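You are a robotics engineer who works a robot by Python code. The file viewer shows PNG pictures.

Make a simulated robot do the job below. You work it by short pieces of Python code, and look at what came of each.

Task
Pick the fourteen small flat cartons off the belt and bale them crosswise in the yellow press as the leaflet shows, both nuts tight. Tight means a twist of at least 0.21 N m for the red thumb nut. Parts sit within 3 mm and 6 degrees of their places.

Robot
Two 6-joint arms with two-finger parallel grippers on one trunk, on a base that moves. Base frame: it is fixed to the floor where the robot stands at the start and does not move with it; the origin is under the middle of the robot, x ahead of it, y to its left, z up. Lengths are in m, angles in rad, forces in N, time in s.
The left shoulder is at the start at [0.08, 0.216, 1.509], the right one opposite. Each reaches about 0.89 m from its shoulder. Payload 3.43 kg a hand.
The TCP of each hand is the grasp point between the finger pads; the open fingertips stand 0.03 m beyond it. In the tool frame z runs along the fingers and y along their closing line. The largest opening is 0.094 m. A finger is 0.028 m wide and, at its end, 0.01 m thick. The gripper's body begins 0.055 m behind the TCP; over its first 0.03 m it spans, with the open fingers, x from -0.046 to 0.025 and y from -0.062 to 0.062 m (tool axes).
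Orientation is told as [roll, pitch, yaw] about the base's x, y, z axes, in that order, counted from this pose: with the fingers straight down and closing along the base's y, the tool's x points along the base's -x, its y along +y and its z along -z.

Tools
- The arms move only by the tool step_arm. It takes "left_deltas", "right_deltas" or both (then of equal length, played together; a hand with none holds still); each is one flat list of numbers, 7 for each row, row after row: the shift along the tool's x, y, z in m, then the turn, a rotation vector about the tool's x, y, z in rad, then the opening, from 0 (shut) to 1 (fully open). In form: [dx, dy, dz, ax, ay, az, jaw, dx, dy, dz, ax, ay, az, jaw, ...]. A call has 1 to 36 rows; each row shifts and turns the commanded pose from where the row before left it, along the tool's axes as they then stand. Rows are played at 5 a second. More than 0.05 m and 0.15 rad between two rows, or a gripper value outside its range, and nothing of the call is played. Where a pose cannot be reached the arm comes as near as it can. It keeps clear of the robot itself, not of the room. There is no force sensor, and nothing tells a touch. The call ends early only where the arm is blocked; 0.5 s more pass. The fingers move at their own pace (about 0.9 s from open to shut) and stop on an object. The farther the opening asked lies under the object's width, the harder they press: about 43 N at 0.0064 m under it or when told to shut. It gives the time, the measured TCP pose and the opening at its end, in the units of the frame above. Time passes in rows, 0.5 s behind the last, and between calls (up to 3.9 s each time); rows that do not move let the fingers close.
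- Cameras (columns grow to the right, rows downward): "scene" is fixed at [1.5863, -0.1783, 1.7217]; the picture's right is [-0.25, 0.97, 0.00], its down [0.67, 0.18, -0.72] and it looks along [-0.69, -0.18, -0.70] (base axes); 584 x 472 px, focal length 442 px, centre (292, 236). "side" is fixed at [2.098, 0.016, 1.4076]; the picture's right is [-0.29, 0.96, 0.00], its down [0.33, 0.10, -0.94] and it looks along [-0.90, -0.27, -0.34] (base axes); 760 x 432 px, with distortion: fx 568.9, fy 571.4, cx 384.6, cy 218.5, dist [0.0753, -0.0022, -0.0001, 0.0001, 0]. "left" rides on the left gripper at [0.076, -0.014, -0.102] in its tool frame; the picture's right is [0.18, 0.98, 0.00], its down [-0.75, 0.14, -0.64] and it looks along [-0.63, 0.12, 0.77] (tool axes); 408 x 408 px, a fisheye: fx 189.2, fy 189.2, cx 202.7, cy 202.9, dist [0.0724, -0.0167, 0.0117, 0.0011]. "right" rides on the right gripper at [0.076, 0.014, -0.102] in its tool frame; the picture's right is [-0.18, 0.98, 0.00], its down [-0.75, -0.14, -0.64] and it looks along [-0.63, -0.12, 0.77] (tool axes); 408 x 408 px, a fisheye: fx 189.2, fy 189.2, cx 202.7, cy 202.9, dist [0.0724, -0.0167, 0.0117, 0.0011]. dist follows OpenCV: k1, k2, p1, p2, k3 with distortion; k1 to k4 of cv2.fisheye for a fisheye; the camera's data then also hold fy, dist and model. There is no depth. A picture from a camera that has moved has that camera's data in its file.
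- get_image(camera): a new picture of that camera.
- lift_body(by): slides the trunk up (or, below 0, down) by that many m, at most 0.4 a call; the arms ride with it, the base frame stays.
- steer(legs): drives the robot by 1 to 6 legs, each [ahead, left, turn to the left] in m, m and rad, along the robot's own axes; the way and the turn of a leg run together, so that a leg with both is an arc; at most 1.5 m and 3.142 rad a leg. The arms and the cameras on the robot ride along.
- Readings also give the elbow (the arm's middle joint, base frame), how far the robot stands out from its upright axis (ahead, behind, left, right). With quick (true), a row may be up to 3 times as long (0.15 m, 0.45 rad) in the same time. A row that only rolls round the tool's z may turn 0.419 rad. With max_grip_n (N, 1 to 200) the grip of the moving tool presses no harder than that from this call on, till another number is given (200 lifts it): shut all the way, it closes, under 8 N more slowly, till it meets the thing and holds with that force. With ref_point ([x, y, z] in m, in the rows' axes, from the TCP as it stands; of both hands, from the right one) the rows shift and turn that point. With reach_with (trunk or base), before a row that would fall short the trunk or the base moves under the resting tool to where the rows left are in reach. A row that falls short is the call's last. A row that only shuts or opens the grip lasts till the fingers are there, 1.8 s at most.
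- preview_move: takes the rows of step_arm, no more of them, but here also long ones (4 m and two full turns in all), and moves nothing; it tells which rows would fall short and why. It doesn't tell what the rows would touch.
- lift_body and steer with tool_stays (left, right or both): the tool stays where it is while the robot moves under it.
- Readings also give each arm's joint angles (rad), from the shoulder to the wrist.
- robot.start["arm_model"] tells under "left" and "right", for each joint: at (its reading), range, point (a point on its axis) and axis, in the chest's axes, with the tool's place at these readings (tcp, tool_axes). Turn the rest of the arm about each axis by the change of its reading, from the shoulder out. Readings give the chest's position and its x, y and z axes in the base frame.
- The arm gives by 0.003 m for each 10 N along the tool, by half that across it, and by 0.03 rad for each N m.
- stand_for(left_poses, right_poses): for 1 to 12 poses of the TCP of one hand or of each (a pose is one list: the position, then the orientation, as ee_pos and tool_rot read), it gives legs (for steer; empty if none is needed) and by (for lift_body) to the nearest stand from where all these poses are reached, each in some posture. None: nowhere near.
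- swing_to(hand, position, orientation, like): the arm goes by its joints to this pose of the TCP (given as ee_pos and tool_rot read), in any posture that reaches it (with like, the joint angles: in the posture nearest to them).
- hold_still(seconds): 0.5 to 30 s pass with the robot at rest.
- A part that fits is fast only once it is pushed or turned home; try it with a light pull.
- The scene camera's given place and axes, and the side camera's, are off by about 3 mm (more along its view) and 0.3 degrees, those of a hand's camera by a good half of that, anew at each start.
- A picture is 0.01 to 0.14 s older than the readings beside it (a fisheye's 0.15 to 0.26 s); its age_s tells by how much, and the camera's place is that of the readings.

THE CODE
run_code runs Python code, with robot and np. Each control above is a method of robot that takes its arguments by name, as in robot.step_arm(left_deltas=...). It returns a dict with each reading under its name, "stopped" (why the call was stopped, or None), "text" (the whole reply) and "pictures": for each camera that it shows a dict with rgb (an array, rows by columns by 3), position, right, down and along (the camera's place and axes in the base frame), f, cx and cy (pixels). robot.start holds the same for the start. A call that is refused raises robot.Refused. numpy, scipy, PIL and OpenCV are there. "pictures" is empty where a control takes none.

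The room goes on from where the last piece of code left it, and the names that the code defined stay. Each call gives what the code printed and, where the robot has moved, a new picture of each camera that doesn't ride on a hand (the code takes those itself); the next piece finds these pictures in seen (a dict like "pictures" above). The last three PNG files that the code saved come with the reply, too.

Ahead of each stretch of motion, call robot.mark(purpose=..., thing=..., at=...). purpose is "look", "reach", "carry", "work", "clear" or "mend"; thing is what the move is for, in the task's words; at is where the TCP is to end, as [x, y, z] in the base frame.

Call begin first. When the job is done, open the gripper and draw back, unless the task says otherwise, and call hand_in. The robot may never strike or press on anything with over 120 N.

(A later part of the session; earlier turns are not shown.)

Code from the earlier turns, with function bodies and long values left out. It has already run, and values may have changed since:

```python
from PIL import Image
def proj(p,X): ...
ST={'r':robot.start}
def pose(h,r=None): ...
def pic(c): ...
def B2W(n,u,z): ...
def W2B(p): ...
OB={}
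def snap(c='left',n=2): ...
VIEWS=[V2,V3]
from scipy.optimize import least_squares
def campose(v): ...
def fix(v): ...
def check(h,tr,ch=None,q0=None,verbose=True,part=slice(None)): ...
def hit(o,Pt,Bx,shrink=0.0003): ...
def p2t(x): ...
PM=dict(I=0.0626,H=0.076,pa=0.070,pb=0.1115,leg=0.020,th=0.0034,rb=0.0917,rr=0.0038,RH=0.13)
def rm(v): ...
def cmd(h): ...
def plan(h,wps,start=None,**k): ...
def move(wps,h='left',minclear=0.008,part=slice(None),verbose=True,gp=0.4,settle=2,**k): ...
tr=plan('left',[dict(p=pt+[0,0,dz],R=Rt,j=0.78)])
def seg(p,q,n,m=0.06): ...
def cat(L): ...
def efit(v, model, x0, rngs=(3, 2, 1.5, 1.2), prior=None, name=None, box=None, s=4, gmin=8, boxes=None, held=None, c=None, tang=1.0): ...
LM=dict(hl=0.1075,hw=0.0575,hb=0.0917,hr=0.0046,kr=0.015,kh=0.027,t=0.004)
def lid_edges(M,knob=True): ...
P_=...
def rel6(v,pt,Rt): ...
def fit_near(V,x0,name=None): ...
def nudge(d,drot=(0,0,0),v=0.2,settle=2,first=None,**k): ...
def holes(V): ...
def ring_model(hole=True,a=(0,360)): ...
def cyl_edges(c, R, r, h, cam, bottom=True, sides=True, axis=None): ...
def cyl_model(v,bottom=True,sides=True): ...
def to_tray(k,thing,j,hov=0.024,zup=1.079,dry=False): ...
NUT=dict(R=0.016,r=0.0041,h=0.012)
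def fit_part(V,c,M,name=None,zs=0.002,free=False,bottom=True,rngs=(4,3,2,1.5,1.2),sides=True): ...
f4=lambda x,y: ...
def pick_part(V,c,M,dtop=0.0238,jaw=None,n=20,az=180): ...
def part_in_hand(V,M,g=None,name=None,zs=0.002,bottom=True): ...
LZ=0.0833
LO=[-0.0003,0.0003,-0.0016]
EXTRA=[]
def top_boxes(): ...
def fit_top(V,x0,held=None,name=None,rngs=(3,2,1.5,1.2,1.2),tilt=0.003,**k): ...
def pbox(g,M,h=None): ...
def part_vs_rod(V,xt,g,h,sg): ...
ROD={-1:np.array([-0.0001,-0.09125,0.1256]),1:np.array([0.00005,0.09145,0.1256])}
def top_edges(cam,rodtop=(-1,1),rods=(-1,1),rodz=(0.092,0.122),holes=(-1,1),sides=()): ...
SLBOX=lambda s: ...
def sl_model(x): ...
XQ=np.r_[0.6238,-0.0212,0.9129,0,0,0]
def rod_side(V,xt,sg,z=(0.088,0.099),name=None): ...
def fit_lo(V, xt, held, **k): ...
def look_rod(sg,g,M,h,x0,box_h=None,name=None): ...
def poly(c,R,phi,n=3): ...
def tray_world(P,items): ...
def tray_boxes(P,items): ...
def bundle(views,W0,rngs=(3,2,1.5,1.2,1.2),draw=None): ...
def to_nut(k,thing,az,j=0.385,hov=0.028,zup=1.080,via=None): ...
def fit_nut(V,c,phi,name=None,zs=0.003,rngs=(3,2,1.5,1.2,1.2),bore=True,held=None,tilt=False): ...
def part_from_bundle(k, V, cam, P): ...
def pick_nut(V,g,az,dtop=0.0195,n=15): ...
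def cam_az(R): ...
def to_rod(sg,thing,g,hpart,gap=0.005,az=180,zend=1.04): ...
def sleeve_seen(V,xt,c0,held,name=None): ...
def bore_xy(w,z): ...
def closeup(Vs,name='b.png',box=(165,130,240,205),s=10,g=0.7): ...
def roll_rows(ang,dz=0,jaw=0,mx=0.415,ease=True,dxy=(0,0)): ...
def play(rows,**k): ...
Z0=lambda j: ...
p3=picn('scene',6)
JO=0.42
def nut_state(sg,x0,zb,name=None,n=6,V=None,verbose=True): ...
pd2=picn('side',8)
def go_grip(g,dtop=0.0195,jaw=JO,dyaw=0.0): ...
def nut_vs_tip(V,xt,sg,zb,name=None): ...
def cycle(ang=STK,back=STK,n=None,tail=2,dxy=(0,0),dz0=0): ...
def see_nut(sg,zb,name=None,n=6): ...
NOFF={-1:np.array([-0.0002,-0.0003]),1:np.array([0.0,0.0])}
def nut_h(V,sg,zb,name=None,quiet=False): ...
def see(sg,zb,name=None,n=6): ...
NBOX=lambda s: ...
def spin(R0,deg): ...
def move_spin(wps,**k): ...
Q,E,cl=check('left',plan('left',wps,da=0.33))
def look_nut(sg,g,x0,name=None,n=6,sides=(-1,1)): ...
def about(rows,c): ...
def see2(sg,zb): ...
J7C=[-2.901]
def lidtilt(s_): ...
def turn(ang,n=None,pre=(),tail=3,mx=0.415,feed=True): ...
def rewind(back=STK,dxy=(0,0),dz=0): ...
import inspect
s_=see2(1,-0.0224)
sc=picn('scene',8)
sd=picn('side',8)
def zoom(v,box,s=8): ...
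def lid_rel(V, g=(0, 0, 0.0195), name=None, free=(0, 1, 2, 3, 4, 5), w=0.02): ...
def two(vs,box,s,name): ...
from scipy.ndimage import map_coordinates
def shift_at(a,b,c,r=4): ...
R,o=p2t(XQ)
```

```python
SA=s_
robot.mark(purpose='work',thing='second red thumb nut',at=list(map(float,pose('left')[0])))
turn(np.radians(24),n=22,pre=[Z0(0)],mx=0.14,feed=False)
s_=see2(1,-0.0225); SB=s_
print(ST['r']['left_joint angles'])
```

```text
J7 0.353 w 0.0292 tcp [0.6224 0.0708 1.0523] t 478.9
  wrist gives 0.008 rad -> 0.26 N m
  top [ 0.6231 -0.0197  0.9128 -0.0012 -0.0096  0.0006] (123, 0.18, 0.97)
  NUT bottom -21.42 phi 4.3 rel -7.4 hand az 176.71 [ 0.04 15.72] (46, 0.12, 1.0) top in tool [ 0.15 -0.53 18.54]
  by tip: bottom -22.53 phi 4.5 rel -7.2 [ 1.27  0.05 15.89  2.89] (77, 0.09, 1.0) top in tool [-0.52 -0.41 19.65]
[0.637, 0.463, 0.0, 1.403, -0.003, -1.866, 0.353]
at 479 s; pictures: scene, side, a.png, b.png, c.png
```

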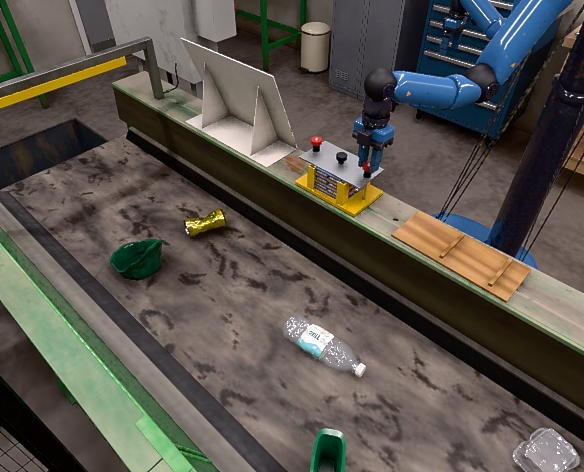

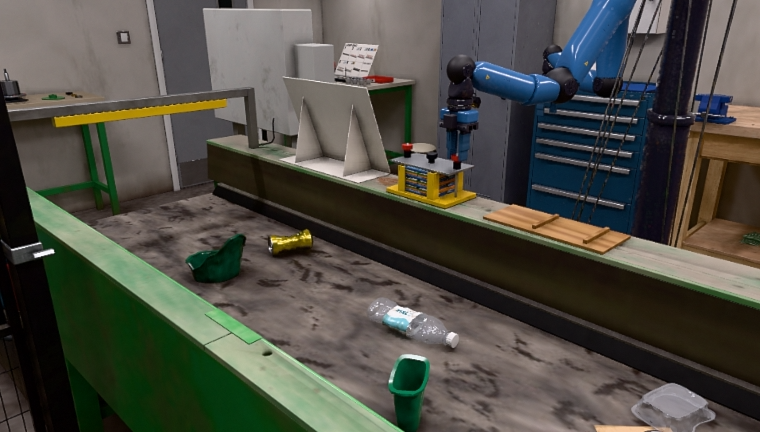

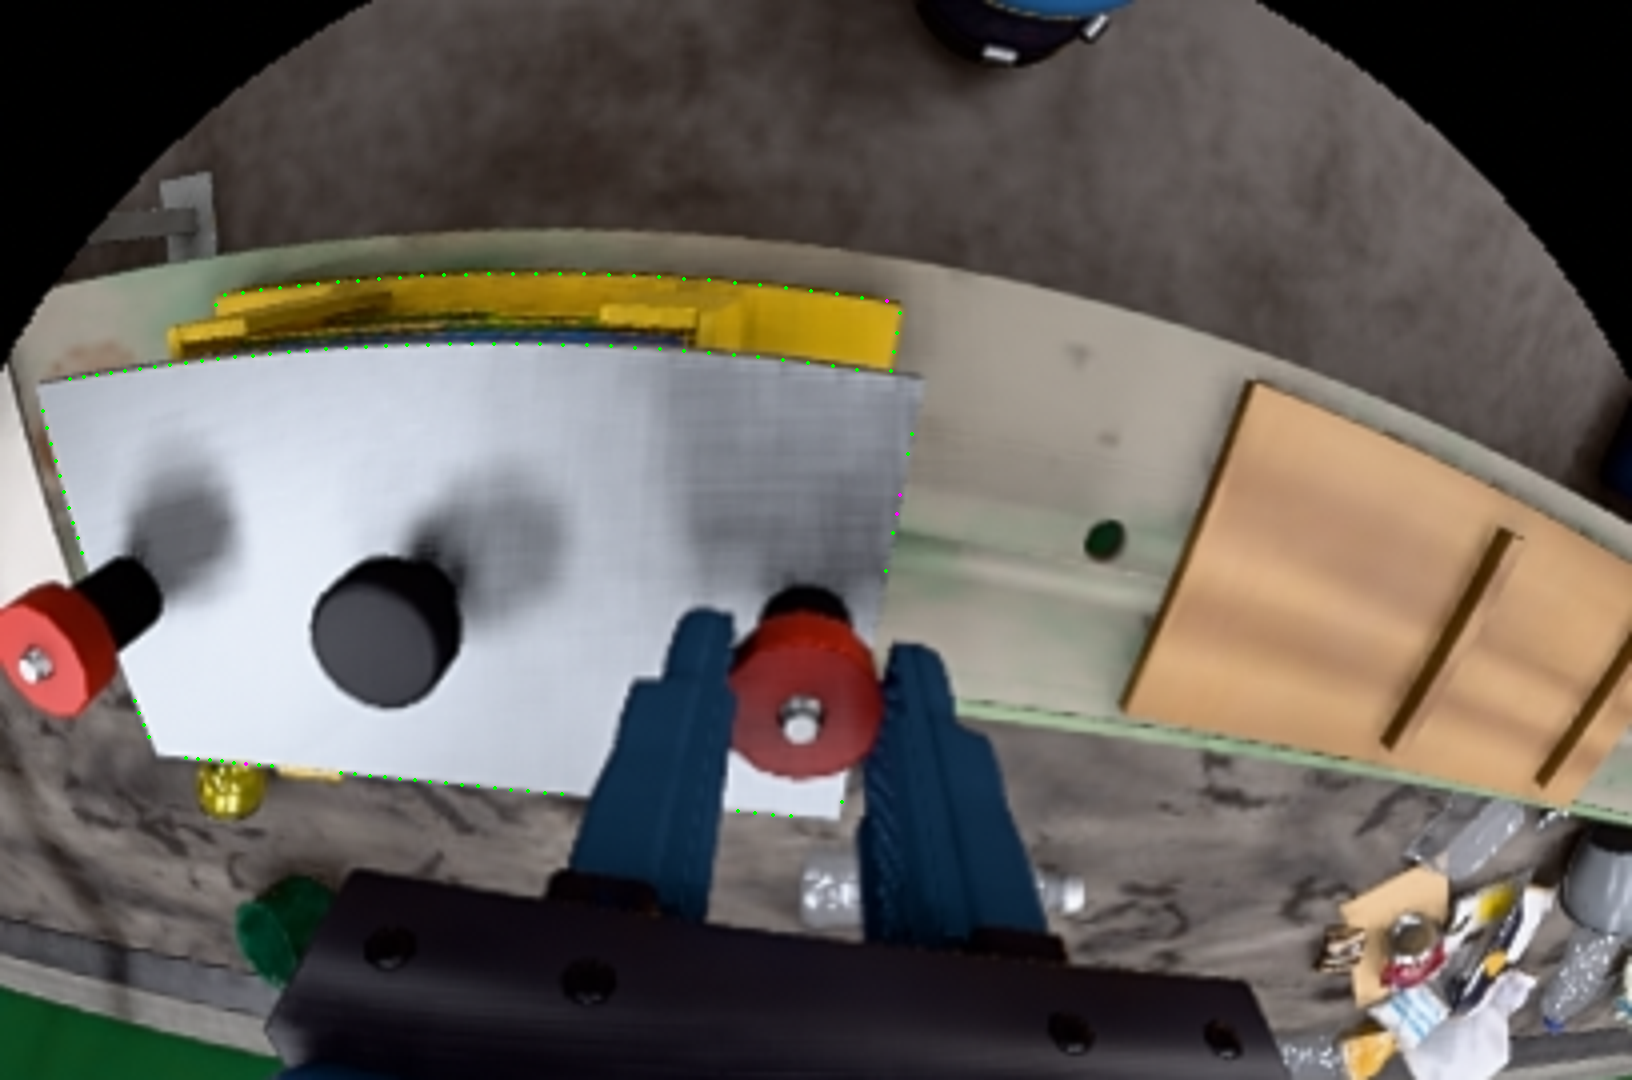

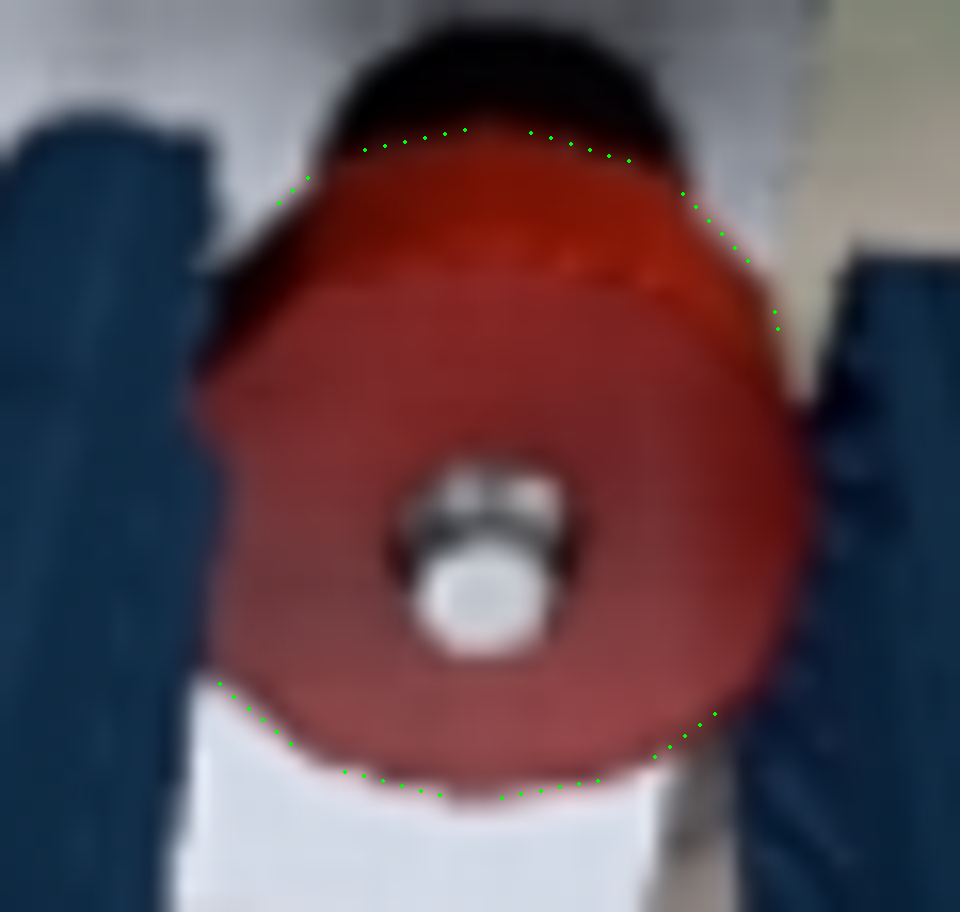

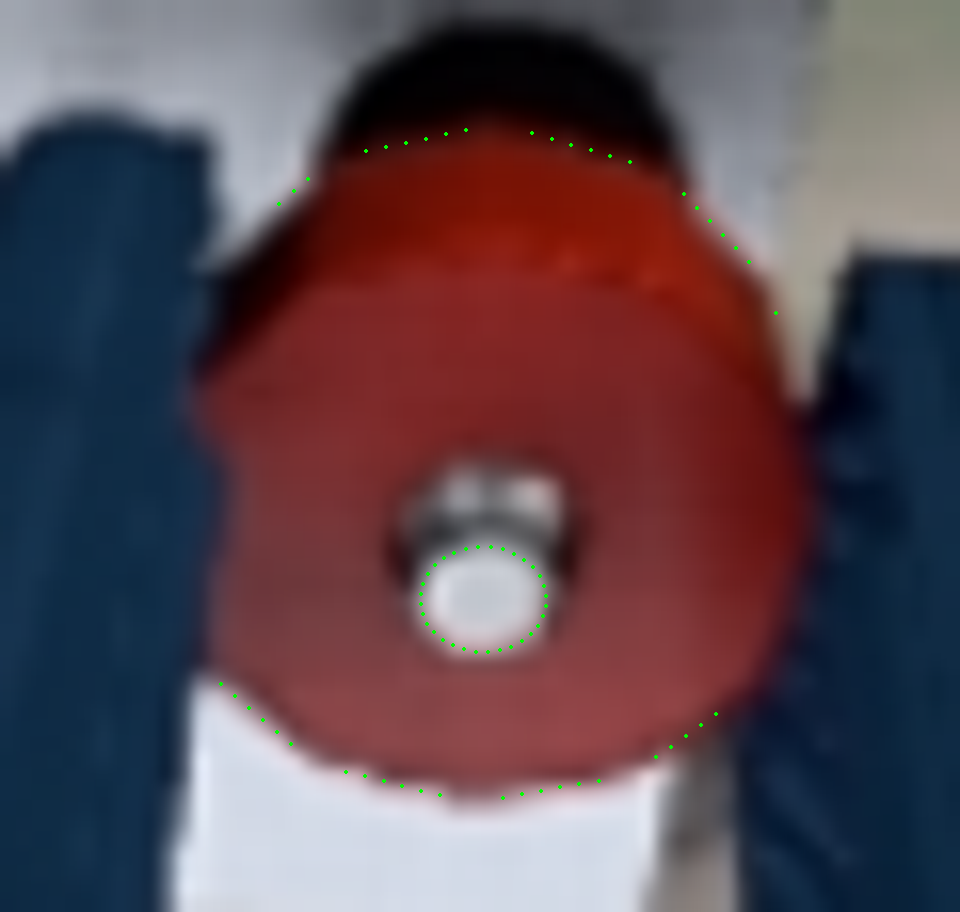

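```python
VA=snap(n=12)
robot.mark(purpose='clear',thing='second red thumb nut',at=list(map(float,pose('left')[0])))
play([Z0(JO),Z0(JO)])
pic('left'); VB=snap(n=12)
print(VA['r']['left_joint angles'],VB['r']['left_joint angles'],J7C)
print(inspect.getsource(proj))
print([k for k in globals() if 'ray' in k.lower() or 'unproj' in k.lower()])
print(cam_az(campose(VA)[1]),cam_az(campose(VB)[1]))
s_=nut_h(VB,1,-0.0215,'b.png'); nut_vs_tip(VB,s_['xt'],1,-0.0225,'c.png')
```

```text
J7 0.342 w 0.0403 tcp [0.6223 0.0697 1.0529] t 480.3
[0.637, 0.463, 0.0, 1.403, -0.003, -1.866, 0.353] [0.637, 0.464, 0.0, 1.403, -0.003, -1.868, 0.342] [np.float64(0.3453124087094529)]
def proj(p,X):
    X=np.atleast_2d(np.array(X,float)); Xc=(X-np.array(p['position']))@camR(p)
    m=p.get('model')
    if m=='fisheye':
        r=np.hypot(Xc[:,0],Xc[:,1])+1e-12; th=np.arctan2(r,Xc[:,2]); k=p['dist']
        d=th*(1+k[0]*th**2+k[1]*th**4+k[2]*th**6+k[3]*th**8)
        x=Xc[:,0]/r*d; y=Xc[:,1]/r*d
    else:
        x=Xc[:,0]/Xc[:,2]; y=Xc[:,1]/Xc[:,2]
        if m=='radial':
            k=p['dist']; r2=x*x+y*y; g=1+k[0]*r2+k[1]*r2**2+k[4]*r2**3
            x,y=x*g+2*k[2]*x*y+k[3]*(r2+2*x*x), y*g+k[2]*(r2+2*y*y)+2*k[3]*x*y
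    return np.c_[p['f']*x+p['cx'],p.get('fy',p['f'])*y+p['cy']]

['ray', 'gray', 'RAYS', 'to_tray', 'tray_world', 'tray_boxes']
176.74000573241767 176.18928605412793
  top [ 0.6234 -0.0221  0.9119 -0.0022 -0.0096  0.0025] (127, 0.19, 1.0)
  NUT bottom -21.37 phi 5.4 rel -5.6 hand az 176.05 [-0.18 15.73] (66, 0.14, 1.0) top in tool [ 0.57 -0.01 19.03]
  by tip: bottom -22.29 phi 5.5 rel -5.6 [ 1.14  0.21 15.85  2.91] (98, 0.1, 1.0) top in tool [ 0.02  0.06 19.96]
at 480 s; pictures: scene, side, a.png, b.png, c.png
```

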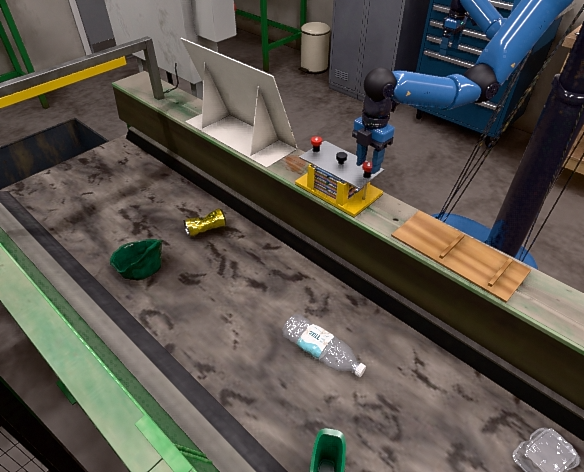

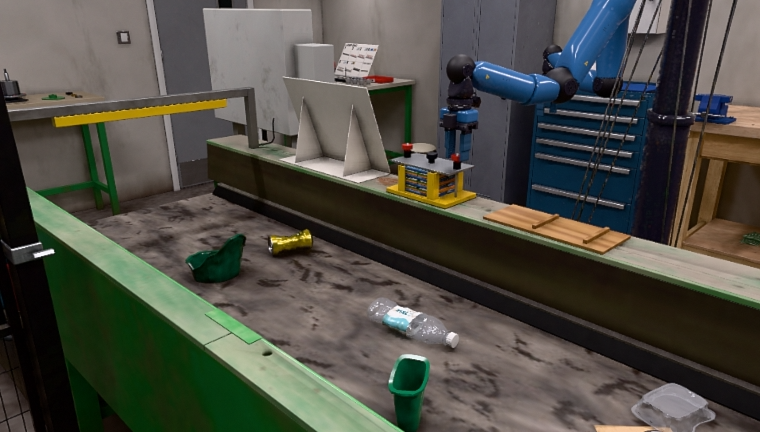

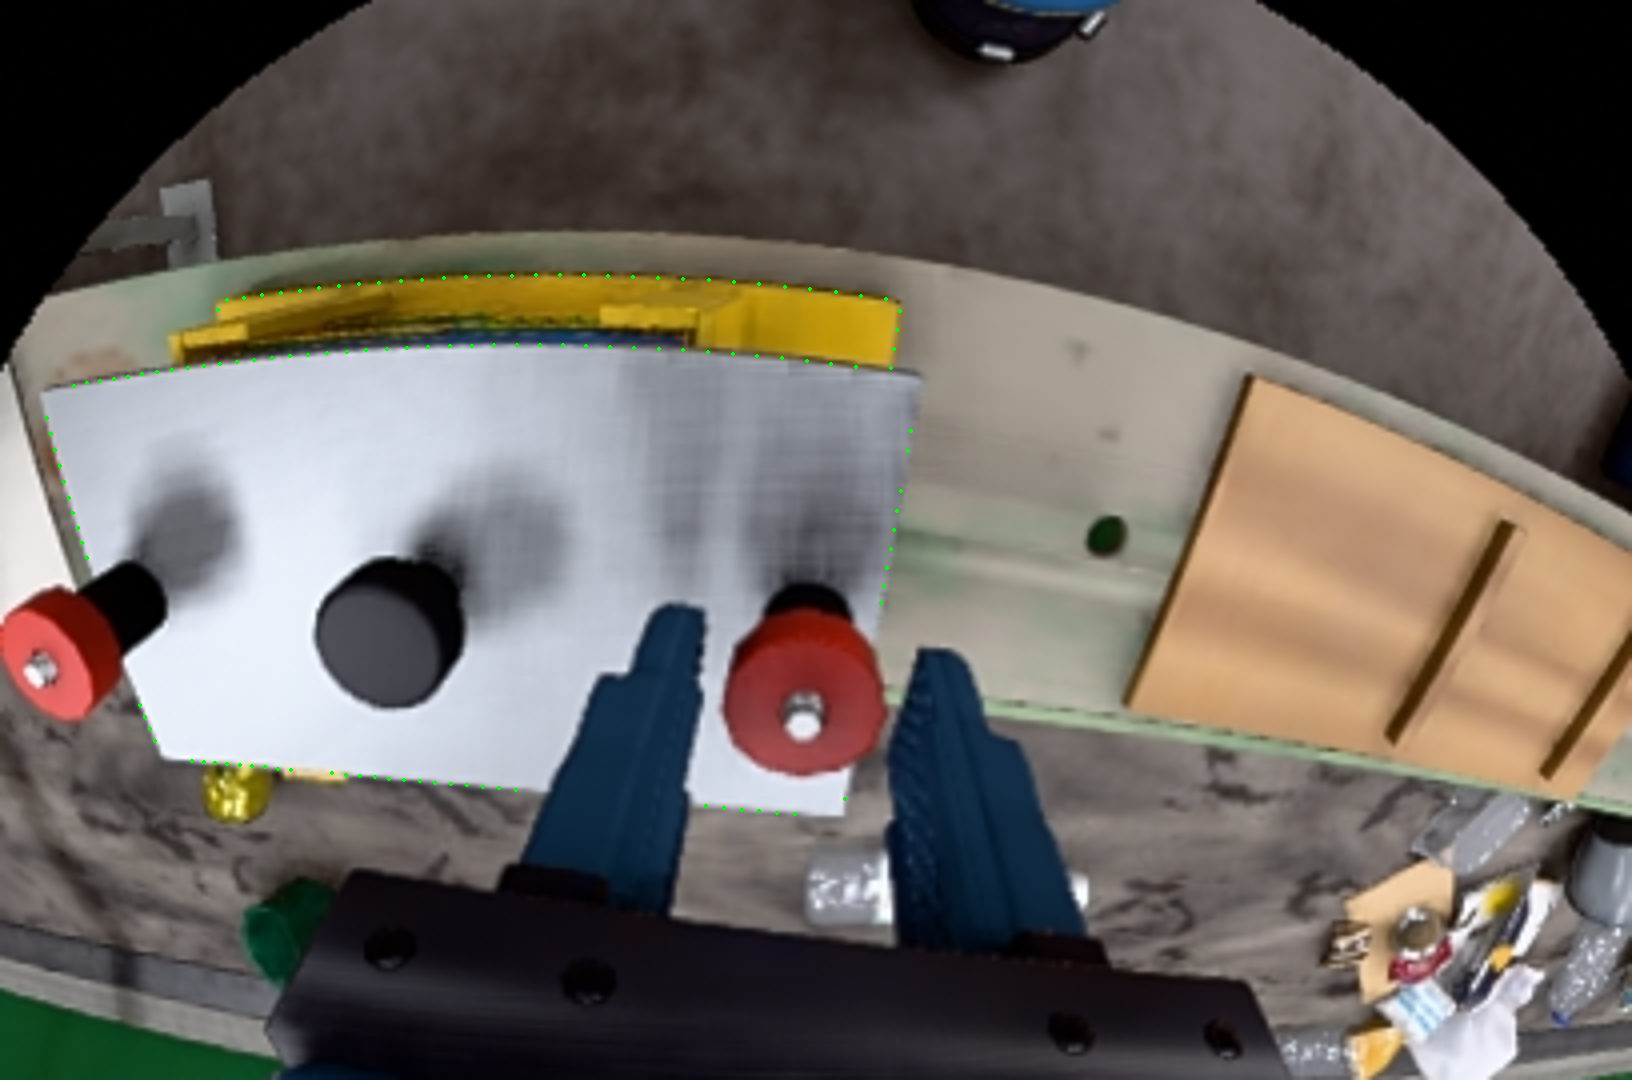

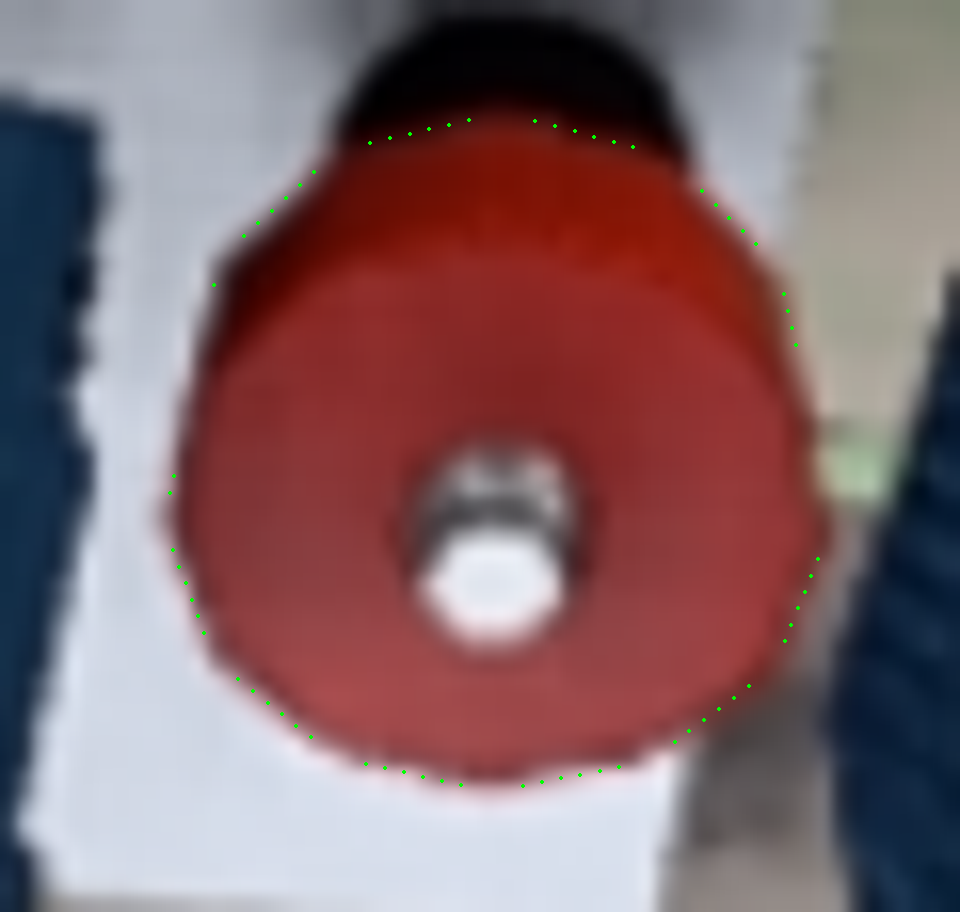

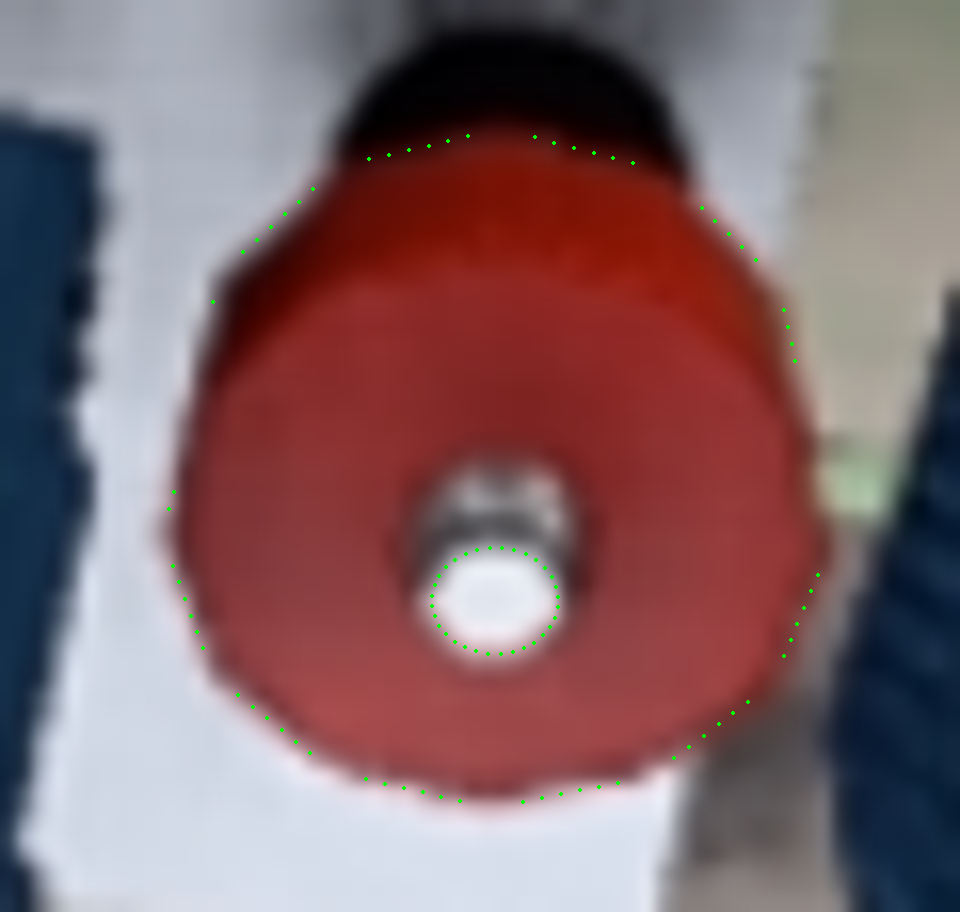

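```python
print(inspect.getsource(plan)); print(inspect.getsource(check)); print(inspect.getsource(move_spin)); print(NBOX(1),NOFF)
print({k:np.round(v,3).tolist() for k,v in OB.items() if k in('nut1','rods','lidon','sleeves')}, list(OB))
print(robot.start['arm_model']['left'] if 0 else '')
p,R=cmd('left'); print(W2B(p),cam_az(R),W2B(R[:,2]))
for v in VIEWS[-45:]:
    tp,tR=campose(v)
    if W2B(tp)[1]<-0.1: print(v['r']['time_s'],round(cam_az(tR),1),W2B(tp),W2B(tR[:,2]).round(4),v['r']['left_gripper_width'],v['r']['left_joint angles'][6])
```

```text
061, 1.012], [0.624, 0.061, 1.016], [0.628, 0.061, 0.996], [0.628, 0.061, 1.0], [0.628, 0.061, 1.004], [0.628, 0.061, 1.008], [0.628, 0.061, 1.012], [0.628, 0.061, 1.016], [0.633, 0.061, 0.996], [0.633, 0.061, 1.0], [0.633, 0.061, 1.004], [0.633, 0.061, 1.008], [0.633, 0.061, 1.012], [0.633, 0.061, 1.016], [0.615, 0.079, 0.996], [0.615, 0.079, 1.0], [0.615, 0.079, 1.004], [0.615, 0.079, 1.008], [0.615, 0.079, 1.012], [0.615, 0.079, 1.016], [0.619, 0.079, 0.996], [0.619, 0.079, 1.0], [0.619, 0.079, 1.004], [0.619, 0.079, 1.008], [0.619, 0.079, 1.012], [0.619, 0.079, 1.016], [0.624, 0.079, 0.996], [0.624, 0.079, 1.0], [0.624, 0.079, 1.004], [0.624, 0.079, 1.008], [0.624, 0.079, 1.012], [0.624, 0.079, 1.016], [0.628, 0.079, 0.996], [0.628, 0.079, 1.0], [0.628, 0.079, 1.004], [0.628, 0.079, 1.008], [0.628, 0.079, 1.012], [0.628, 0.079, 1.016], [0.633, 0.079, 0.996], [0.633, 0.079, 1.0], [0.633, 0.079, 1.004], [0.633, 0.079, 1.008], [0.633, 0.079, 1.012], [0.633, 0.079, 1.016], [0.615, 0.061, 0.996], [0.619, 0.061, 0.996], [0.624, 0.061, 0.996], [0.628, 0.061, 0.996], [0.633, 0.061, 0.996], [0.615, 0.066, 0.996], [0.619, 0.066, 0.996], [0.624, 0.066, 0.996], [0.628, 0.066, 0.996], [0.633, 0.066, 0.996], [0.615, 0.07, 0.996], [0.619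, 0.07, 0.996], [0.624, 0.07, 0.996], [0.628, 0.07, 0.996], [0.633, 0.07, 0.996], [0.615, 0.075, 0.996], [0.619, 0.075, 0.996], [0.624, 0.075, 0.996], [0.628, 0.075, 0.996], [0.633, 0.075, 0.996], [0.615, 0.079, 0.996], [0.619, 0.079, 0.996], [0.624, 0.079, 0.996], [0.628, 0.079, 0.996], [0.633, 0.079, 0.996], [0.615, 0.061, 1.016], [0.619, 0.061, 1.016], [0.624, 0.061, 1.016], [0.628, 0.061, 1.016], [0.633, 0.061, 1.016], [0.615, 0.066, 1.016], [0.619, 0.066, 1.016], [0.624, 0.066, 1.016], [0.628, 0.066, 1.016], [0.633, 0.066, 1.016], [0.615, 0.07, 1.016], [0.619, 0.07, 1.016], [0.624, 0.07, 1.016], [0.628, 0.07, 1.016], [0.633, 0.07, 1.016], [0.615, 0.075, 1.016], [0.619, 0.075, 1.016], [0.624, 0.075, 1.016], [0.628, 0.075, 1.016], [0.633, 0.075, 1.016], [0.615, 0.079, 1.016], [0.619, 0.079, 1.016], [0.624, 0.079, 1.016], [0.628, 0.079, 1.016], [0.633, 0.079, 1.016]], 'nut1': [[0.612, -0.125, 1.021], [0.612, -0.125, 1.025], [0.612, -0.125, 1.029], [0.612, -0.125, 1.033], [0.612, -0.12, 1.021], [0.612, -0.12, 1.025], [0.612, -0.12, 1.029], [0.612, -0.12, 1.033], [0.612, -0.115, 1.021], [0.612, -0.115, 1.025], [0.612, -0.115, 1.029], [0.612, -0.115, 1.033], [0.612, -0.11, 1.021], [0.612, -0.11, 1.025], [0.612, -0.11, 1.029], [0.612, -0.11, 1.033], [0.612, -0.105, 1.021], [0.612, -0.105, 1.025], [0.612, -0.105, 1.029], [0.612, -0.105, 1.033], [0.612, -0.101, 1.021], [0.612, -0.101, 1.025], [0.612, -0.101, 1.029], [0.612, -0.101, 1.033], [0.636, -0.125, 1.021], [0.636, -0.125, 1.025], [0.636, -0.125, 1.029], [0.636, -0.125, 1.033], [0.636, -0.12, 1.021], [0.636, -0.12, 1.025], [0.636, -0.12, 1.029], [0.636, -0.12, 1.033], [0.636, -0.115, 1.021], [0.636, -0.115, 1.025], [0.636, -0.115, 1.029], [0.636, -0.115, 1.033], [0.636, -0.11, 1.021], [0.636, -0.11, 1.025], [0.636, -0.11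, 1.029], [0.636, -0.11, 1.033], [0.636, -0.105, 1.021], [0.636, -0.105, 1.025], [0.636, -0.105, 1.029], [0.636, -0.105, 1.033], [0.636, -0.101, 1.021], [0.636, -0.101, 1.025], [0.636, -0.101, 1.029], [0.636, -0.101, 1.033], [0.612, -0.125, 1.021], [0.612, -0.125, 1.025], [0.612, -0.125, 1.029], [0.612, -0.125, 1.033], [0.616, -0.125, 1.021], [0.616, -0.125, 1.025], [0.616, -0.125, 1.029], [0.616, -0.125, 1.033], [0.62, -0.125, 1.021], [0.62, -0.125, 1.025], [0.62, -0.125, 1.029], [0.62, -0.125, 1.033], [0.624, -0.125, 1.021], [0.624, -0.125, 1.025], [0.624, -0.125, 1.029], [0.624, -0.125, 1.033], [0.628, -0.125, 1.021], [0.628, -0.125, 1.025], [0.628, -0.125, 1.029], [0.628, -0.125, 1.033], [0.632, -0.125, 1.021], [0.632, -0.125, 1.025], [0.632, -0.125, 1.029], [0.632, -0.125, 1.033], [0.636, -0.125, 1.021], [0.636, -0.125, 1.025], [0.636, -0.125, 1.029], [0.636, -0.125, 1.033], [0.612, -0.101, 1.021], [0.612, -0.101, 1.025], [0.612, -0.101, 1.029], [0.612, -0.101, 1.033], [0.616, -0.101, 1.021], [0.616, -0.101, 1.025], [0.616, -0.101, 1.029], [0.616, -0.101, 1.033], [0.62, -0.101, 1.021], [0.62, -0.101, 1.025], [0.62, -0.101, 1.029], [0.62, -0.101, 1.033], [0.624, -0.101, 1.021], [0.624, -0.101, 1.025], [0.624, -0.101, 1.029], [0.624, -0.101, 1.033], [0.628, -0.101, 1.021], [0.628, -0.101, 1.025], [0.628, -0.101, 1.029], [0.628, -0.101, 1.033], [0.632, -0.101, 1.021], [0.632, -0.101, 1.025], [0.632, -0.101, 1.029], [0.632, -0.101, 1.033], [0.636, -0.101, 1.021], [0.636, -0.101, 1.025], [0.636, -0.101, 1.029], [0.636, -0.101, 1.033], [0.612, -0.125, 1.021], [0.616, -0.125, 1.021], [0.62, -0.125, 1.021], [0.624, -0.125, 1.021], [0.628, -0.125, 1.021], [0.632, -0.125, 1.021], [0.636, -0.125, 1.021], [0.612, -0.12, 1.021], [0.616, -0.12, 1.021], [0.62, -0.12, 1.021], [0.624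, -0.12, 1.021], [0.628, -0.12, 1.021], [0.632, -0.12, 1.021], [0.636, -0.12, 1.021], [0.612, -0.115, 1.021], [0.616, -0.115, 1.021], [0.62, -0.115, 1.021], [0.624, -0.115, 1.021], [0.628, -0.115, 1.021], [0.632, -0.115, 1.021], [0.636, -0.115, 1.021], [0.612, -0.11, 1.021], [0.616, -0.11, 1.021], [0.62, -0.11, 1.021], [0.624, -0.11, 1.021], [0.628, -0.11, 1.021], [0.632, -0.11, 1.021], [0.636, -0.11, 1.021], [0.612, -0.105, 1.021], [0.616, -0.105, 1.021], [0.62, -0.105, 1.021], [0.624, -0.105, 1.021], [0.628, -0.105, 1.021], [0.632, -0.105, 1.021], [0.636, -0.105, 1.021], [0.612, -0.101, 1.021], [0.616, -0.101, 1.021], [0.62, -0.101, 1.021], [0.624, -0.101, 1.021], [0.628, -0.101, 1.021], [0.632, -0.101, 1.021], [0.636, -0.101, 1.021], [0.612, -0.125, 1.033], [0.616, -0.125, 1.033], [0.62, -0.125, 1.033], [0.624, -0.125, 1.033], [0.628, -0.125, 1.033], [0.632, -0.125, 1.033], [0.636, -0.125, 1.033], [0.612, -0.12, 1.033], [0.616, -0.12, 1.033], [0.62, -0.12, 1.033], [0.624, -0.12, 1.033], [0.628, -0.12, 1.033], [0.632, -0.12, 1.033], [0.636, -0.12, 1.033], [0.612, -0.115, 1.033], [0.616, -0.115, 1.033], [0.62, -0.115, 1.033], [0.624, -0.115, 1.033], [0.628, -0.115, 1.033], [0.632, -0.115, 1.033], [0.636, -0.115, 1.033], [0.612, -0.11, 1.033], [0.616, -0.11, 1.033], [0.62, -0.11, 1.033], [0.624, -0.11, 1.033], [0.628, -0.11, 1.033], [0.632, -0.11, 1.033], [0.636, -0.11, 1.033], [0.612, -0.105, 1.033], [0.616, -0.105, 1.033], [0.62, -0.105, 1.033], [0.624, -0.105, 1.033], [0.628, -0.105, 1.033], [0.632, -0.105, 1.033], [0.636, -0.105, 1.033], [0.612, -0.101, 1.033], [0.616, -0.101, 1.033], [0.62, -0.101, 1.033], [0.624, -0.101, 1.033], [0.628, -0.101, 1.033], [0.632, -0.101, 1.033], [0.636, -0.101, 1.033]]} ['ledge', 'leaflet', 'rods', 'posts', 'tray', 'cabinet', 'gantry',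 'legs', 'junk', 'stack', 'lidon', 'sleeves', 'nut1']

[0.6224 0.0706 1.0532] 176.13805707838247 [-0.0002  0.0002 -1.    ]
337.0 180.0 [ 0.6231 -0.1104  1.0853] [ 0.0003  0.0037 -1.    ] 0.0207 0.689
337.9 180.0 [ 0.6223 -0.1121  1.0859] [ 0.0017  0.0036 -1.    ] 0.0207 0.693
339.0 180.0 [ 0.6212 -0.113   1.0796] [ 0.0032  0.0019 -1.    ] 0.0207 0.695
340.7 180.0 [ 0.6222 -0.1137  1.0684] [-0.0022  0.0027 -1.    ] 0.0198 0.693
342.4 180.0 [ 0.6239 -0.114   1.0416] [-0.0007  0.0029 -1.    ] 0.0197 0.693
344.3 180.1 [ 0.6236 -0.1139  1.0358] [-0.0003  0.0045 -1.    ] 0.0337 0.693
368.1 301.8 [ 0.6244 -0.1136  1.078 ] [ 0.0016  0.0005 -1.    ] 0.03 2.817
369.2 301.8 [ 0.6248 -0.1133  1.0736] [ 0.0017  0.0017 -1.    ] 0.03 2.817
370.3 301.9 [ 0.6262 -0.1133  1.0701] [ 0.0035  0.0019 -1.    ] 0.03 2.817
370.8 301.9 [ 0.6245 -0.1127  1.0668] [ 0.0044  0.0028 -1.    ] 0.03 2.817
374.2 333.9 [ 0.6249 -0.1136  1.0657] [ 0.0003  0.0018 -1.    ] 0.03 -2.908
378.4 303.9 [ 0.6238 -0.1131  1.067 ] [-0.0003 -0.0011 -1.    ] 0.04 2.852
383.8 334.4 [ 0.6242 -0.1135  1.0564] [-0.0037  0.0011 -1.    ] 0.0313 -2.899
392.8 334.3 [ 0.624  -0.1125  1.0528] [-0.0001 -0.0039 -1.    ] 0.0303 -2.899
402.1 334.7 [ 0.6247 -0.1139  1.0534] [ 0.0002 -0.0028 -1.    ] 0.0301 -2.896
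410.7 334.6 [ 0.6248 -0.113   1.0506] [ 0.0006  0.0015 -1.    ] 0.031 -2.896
at 480 s; pictures: none, as the robot has not moved
```

```python
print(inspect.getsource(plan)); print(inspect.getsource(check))
p,R=cmd('left'); pb=W2B(p)
a=np.linspace(0,2*np.pi,36,endpoint=False)
def nutcloud(sg,ztop):
    c=XQ[:2]+ROD[sg][:2]
    return np.array([[c[0]+0.016*np.cos(t),c[1]+0.016*np.sin(t),z] for t in a for z in (ztop,ztop-0.006,ztop-0.012)])
OB['nut1']=nutcloud(-1,1.0345); OB['nut2']=nutcloud(1,1.0335)
az0=cam_az(R); tot=304.5-az0; print(tot)
WPS=[dict(p=B2W([pb[0],pb[1],1.076]),R=spin(R,tot*0.12),j=0.5,r=0.012),dict(p=B2W([0.6228,0.04,1.084]),R=spin(R,tot*0.28),j=0.5,r=0.02),dict(p=B2W([0.6228,-0.085,1.084]),R=spin(R,tot*0.85),j=0.5,r=0.02),dict(p=B2W([0.6228,-0.1127,1.076]),R=spin(R,tot),j=0.5)]
tr=plan('left',WPS); Q,E,cl=check('left',tr,verbose=True)
for t,c,q in zip(tr,cl,Q): print(W2B(t[0]),round(cam_az(t[1]),1),round(t[2],2),c,np.round(q[5:],2))
```

```text
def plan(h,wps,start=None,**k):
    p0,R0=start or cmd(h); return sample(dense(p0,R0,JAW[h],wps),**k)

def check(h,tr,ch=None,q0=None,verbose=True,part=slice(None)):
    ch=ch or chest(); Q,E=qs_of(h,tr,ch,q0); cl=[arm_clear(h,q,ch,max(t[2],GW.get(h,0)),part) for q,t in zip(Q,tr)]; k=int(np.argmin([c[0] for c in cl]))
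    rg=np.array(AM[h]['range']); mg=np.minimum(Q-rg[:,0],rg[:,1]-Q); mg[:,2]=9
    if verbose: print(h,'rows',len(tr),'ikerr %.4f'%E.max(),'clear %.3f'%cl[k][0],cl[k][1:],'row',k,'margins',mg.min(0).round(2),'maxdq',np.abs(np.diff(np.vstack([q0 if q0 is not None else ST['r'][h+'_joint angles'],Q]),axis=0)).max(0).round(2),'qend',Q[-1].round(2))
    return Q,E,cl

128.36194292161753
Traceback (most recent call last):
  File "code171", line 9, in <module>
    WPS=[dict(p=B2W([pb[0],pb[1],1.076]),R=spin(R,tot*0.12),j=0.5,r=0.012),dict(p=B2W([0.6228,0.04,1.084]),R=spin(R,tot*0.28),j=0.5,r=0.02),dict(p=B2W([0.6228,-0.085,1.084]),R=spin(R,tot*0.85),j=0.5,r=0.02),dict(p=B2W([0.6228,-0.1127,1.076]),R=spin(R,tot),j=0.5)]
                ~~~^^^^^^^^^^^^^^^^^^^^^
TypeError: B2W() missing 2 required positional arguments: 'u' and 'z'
at 480 s; pictures: none, as the robot has not moved
```

```python
WPS=[dict(p=B2W(pb[0],pb[1],1.076),R=spin(R,tot*0.12),j=0.5,r=0.012),dict(p=B2W(0.6228,0.04,1.084),R=spin(R,tot*0.28),j=0.5,r=0.02),dict(p=B2W(0.6228,-0.085,1.084),R=spin(R,tot*0.85),j=0.5,r=0.02),dict(p=B2W(0.6228,-0.1127,1.076),R=spin(R,tot),j=0.5)]
tr=plan('left',WPS); Q,E,cl=check('left',tr,verbose=True)
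for t,c,q in zip(tr,cl,Q): print(W2B(t[0]),round(cam_az(t[1]),1),round(t[2],2),c,np.round(q[5:],2))
```

```text
left rows 18 ikerr 0.0001 clear 0.010 ('rods', 35) row 0 margins [1.23 1.36 9.   0.84 2.86 0.08 0.14] maxdq [0.02 0.03 0.   0.06 0.   0.03 0.15] qend [ 0.36  0.81  0.    0.87  0.   -1.68  2.86]
[0.6224 0.0706 1.0588] 179.9 0.44 (0.01035724280478016, 'rods', 35) [-1.88  0.41]
[0.6224 0.0699 1.0695] 187.5 0.48 (0.014458846452969637, 'rods', 35) [-1.91  0.54]
[0.6225 0.0645 1.0767] 195.0 0.5 (0.015367749665557836, 'rods', 35) [-1.93  0.68]
[0.6226 0.0542 1.0803] 202.6 0.5 (0.013754874875450006, 'rods', 35) [-1.93  0.83]
[0.6227 0.0425 1.0825] 210.1 0.5 (0.016095630997641774, 'rods', 35) [-1.93  0.98]
[0.6228 0.0303 1.0837] 217.7 0.5 (0.021758489599868036, 'rods', 35) [-1.92  1.14]
[0.6228 0.0176 1.084 ] 225.2 0.5 (0.031718267720310965, 'rods', 35) [-1.91  1.29]
[0.6228 0.0047 1.084 ] 232.8 0.5 (0.03251522602057209, 'lidon', 32) [-1.89  1.44]
[ 0.6228 -0.0082  1.084 ] 240.3 0.5 (0.03310681696069111, 'lidon', 32) [-1.88  1.59]
[ 0.6228 -0.0211  1.084 ] 247.9 0.5 (0.03364934718038934, 'lidon', 32) [-1.86  1.75]
[ 0.6228 -0.034   1.084 ] 255.4 0.5 (0.03479297274341271, 'lidon', 35) [-1.85  1.9 ]
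[ 0.6228 -0.0469  1.084 ] 263.0 0.5 (0.03663948997509228, 'lidon', 35) [-1.83  2.05]
[ 0.6228 -0.0598  1.084 ] 270.5 0.5 (0.0423457761805156, 'lidon', 32) [-1.81  2.2 ]
[ 0.6228 -0.0726  1.0838] 278.1 0.5 (0.03225958601810395, 'nut1', 35) [-1.78  2.35]
[ 0.6228 -0.0849  1.0828] 285.6 0.5 (0.025019079025843084, 'nut1', 35) [-1.76  2.5 ]
[ 0.6228 -0.0964  1.0807] 293.2 0.5 (0.02150281981621354, 'rods', 35) [-1.73  2.64]
[ 0.6228 -0.1073  1.0776] 300.7 0.5 (0.018227785701550717, 'nut1', 35) [-1.69  2.79]
[ 0.6228 -0.1127  1.076 ] 304.5 0.5 (0.015740615848360624, 'nut1', 32) [-1.68  2.86]
at 480 s; pictures: none, as the robot has not moved
```

```python
robot.mark(purpose='reach',thing='first red thumb nut',at=list(map(float,B2W(0.6228,-0.1127,1.053))))
move(WPS,minclear=0.008)
EXTRA[-1]=NBOX(1)
s_=see(-1,-0.0213,'b.png'); z2,g,rel=nut_vs_tip(s_['V'],s_['xt'],-1,-0.0213,'c.png'); print(ST['r']['left_joint angles'])
```

```text
left rows 18 ikerr 0.0001 clear 0.010 ('rods', 35) row 0 margins [1.23 1.36 9.   0.84 2.86 0.08 0.14] maxdq [0.02 0.03 0.   0.06 0.   0.03 0.15] qend [ 0.36  0.81  0.    0.87  0.   -1.68  2.86]
  at [ 0.6235 -0.1131  1.0751] err mm [ 0.7 -0.4 -0.9] rot mrad [1. 2. 1.] w 0.0471 zs 1.5087 t 484.4
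  top [ 0.6246 -0.0209  0.913   0.0001 -0.0003 -0.0018] (109, 0.15, 0.96)
  NUT bottom -22.64 phi 22.4 rel 2.7 hand az 304.67 [ 0.52 15.9 ] (66, 0.09, 1.0) top in tool [-0.05 -0.03 41.85]
  by tip: bottom -21.28 phi 22.7 rel 3.1 [ 0.63 -0.51 15.75  2.92] (98, 0.1, 1.0) top in tool [ 0.68 -0.08 40.48]
[0.36, 0.806, 0.0, 0.869, 0.002, -1.676, 2.862]
at 484 s; pictures: scene, side, a.png, b.png, c.png
```

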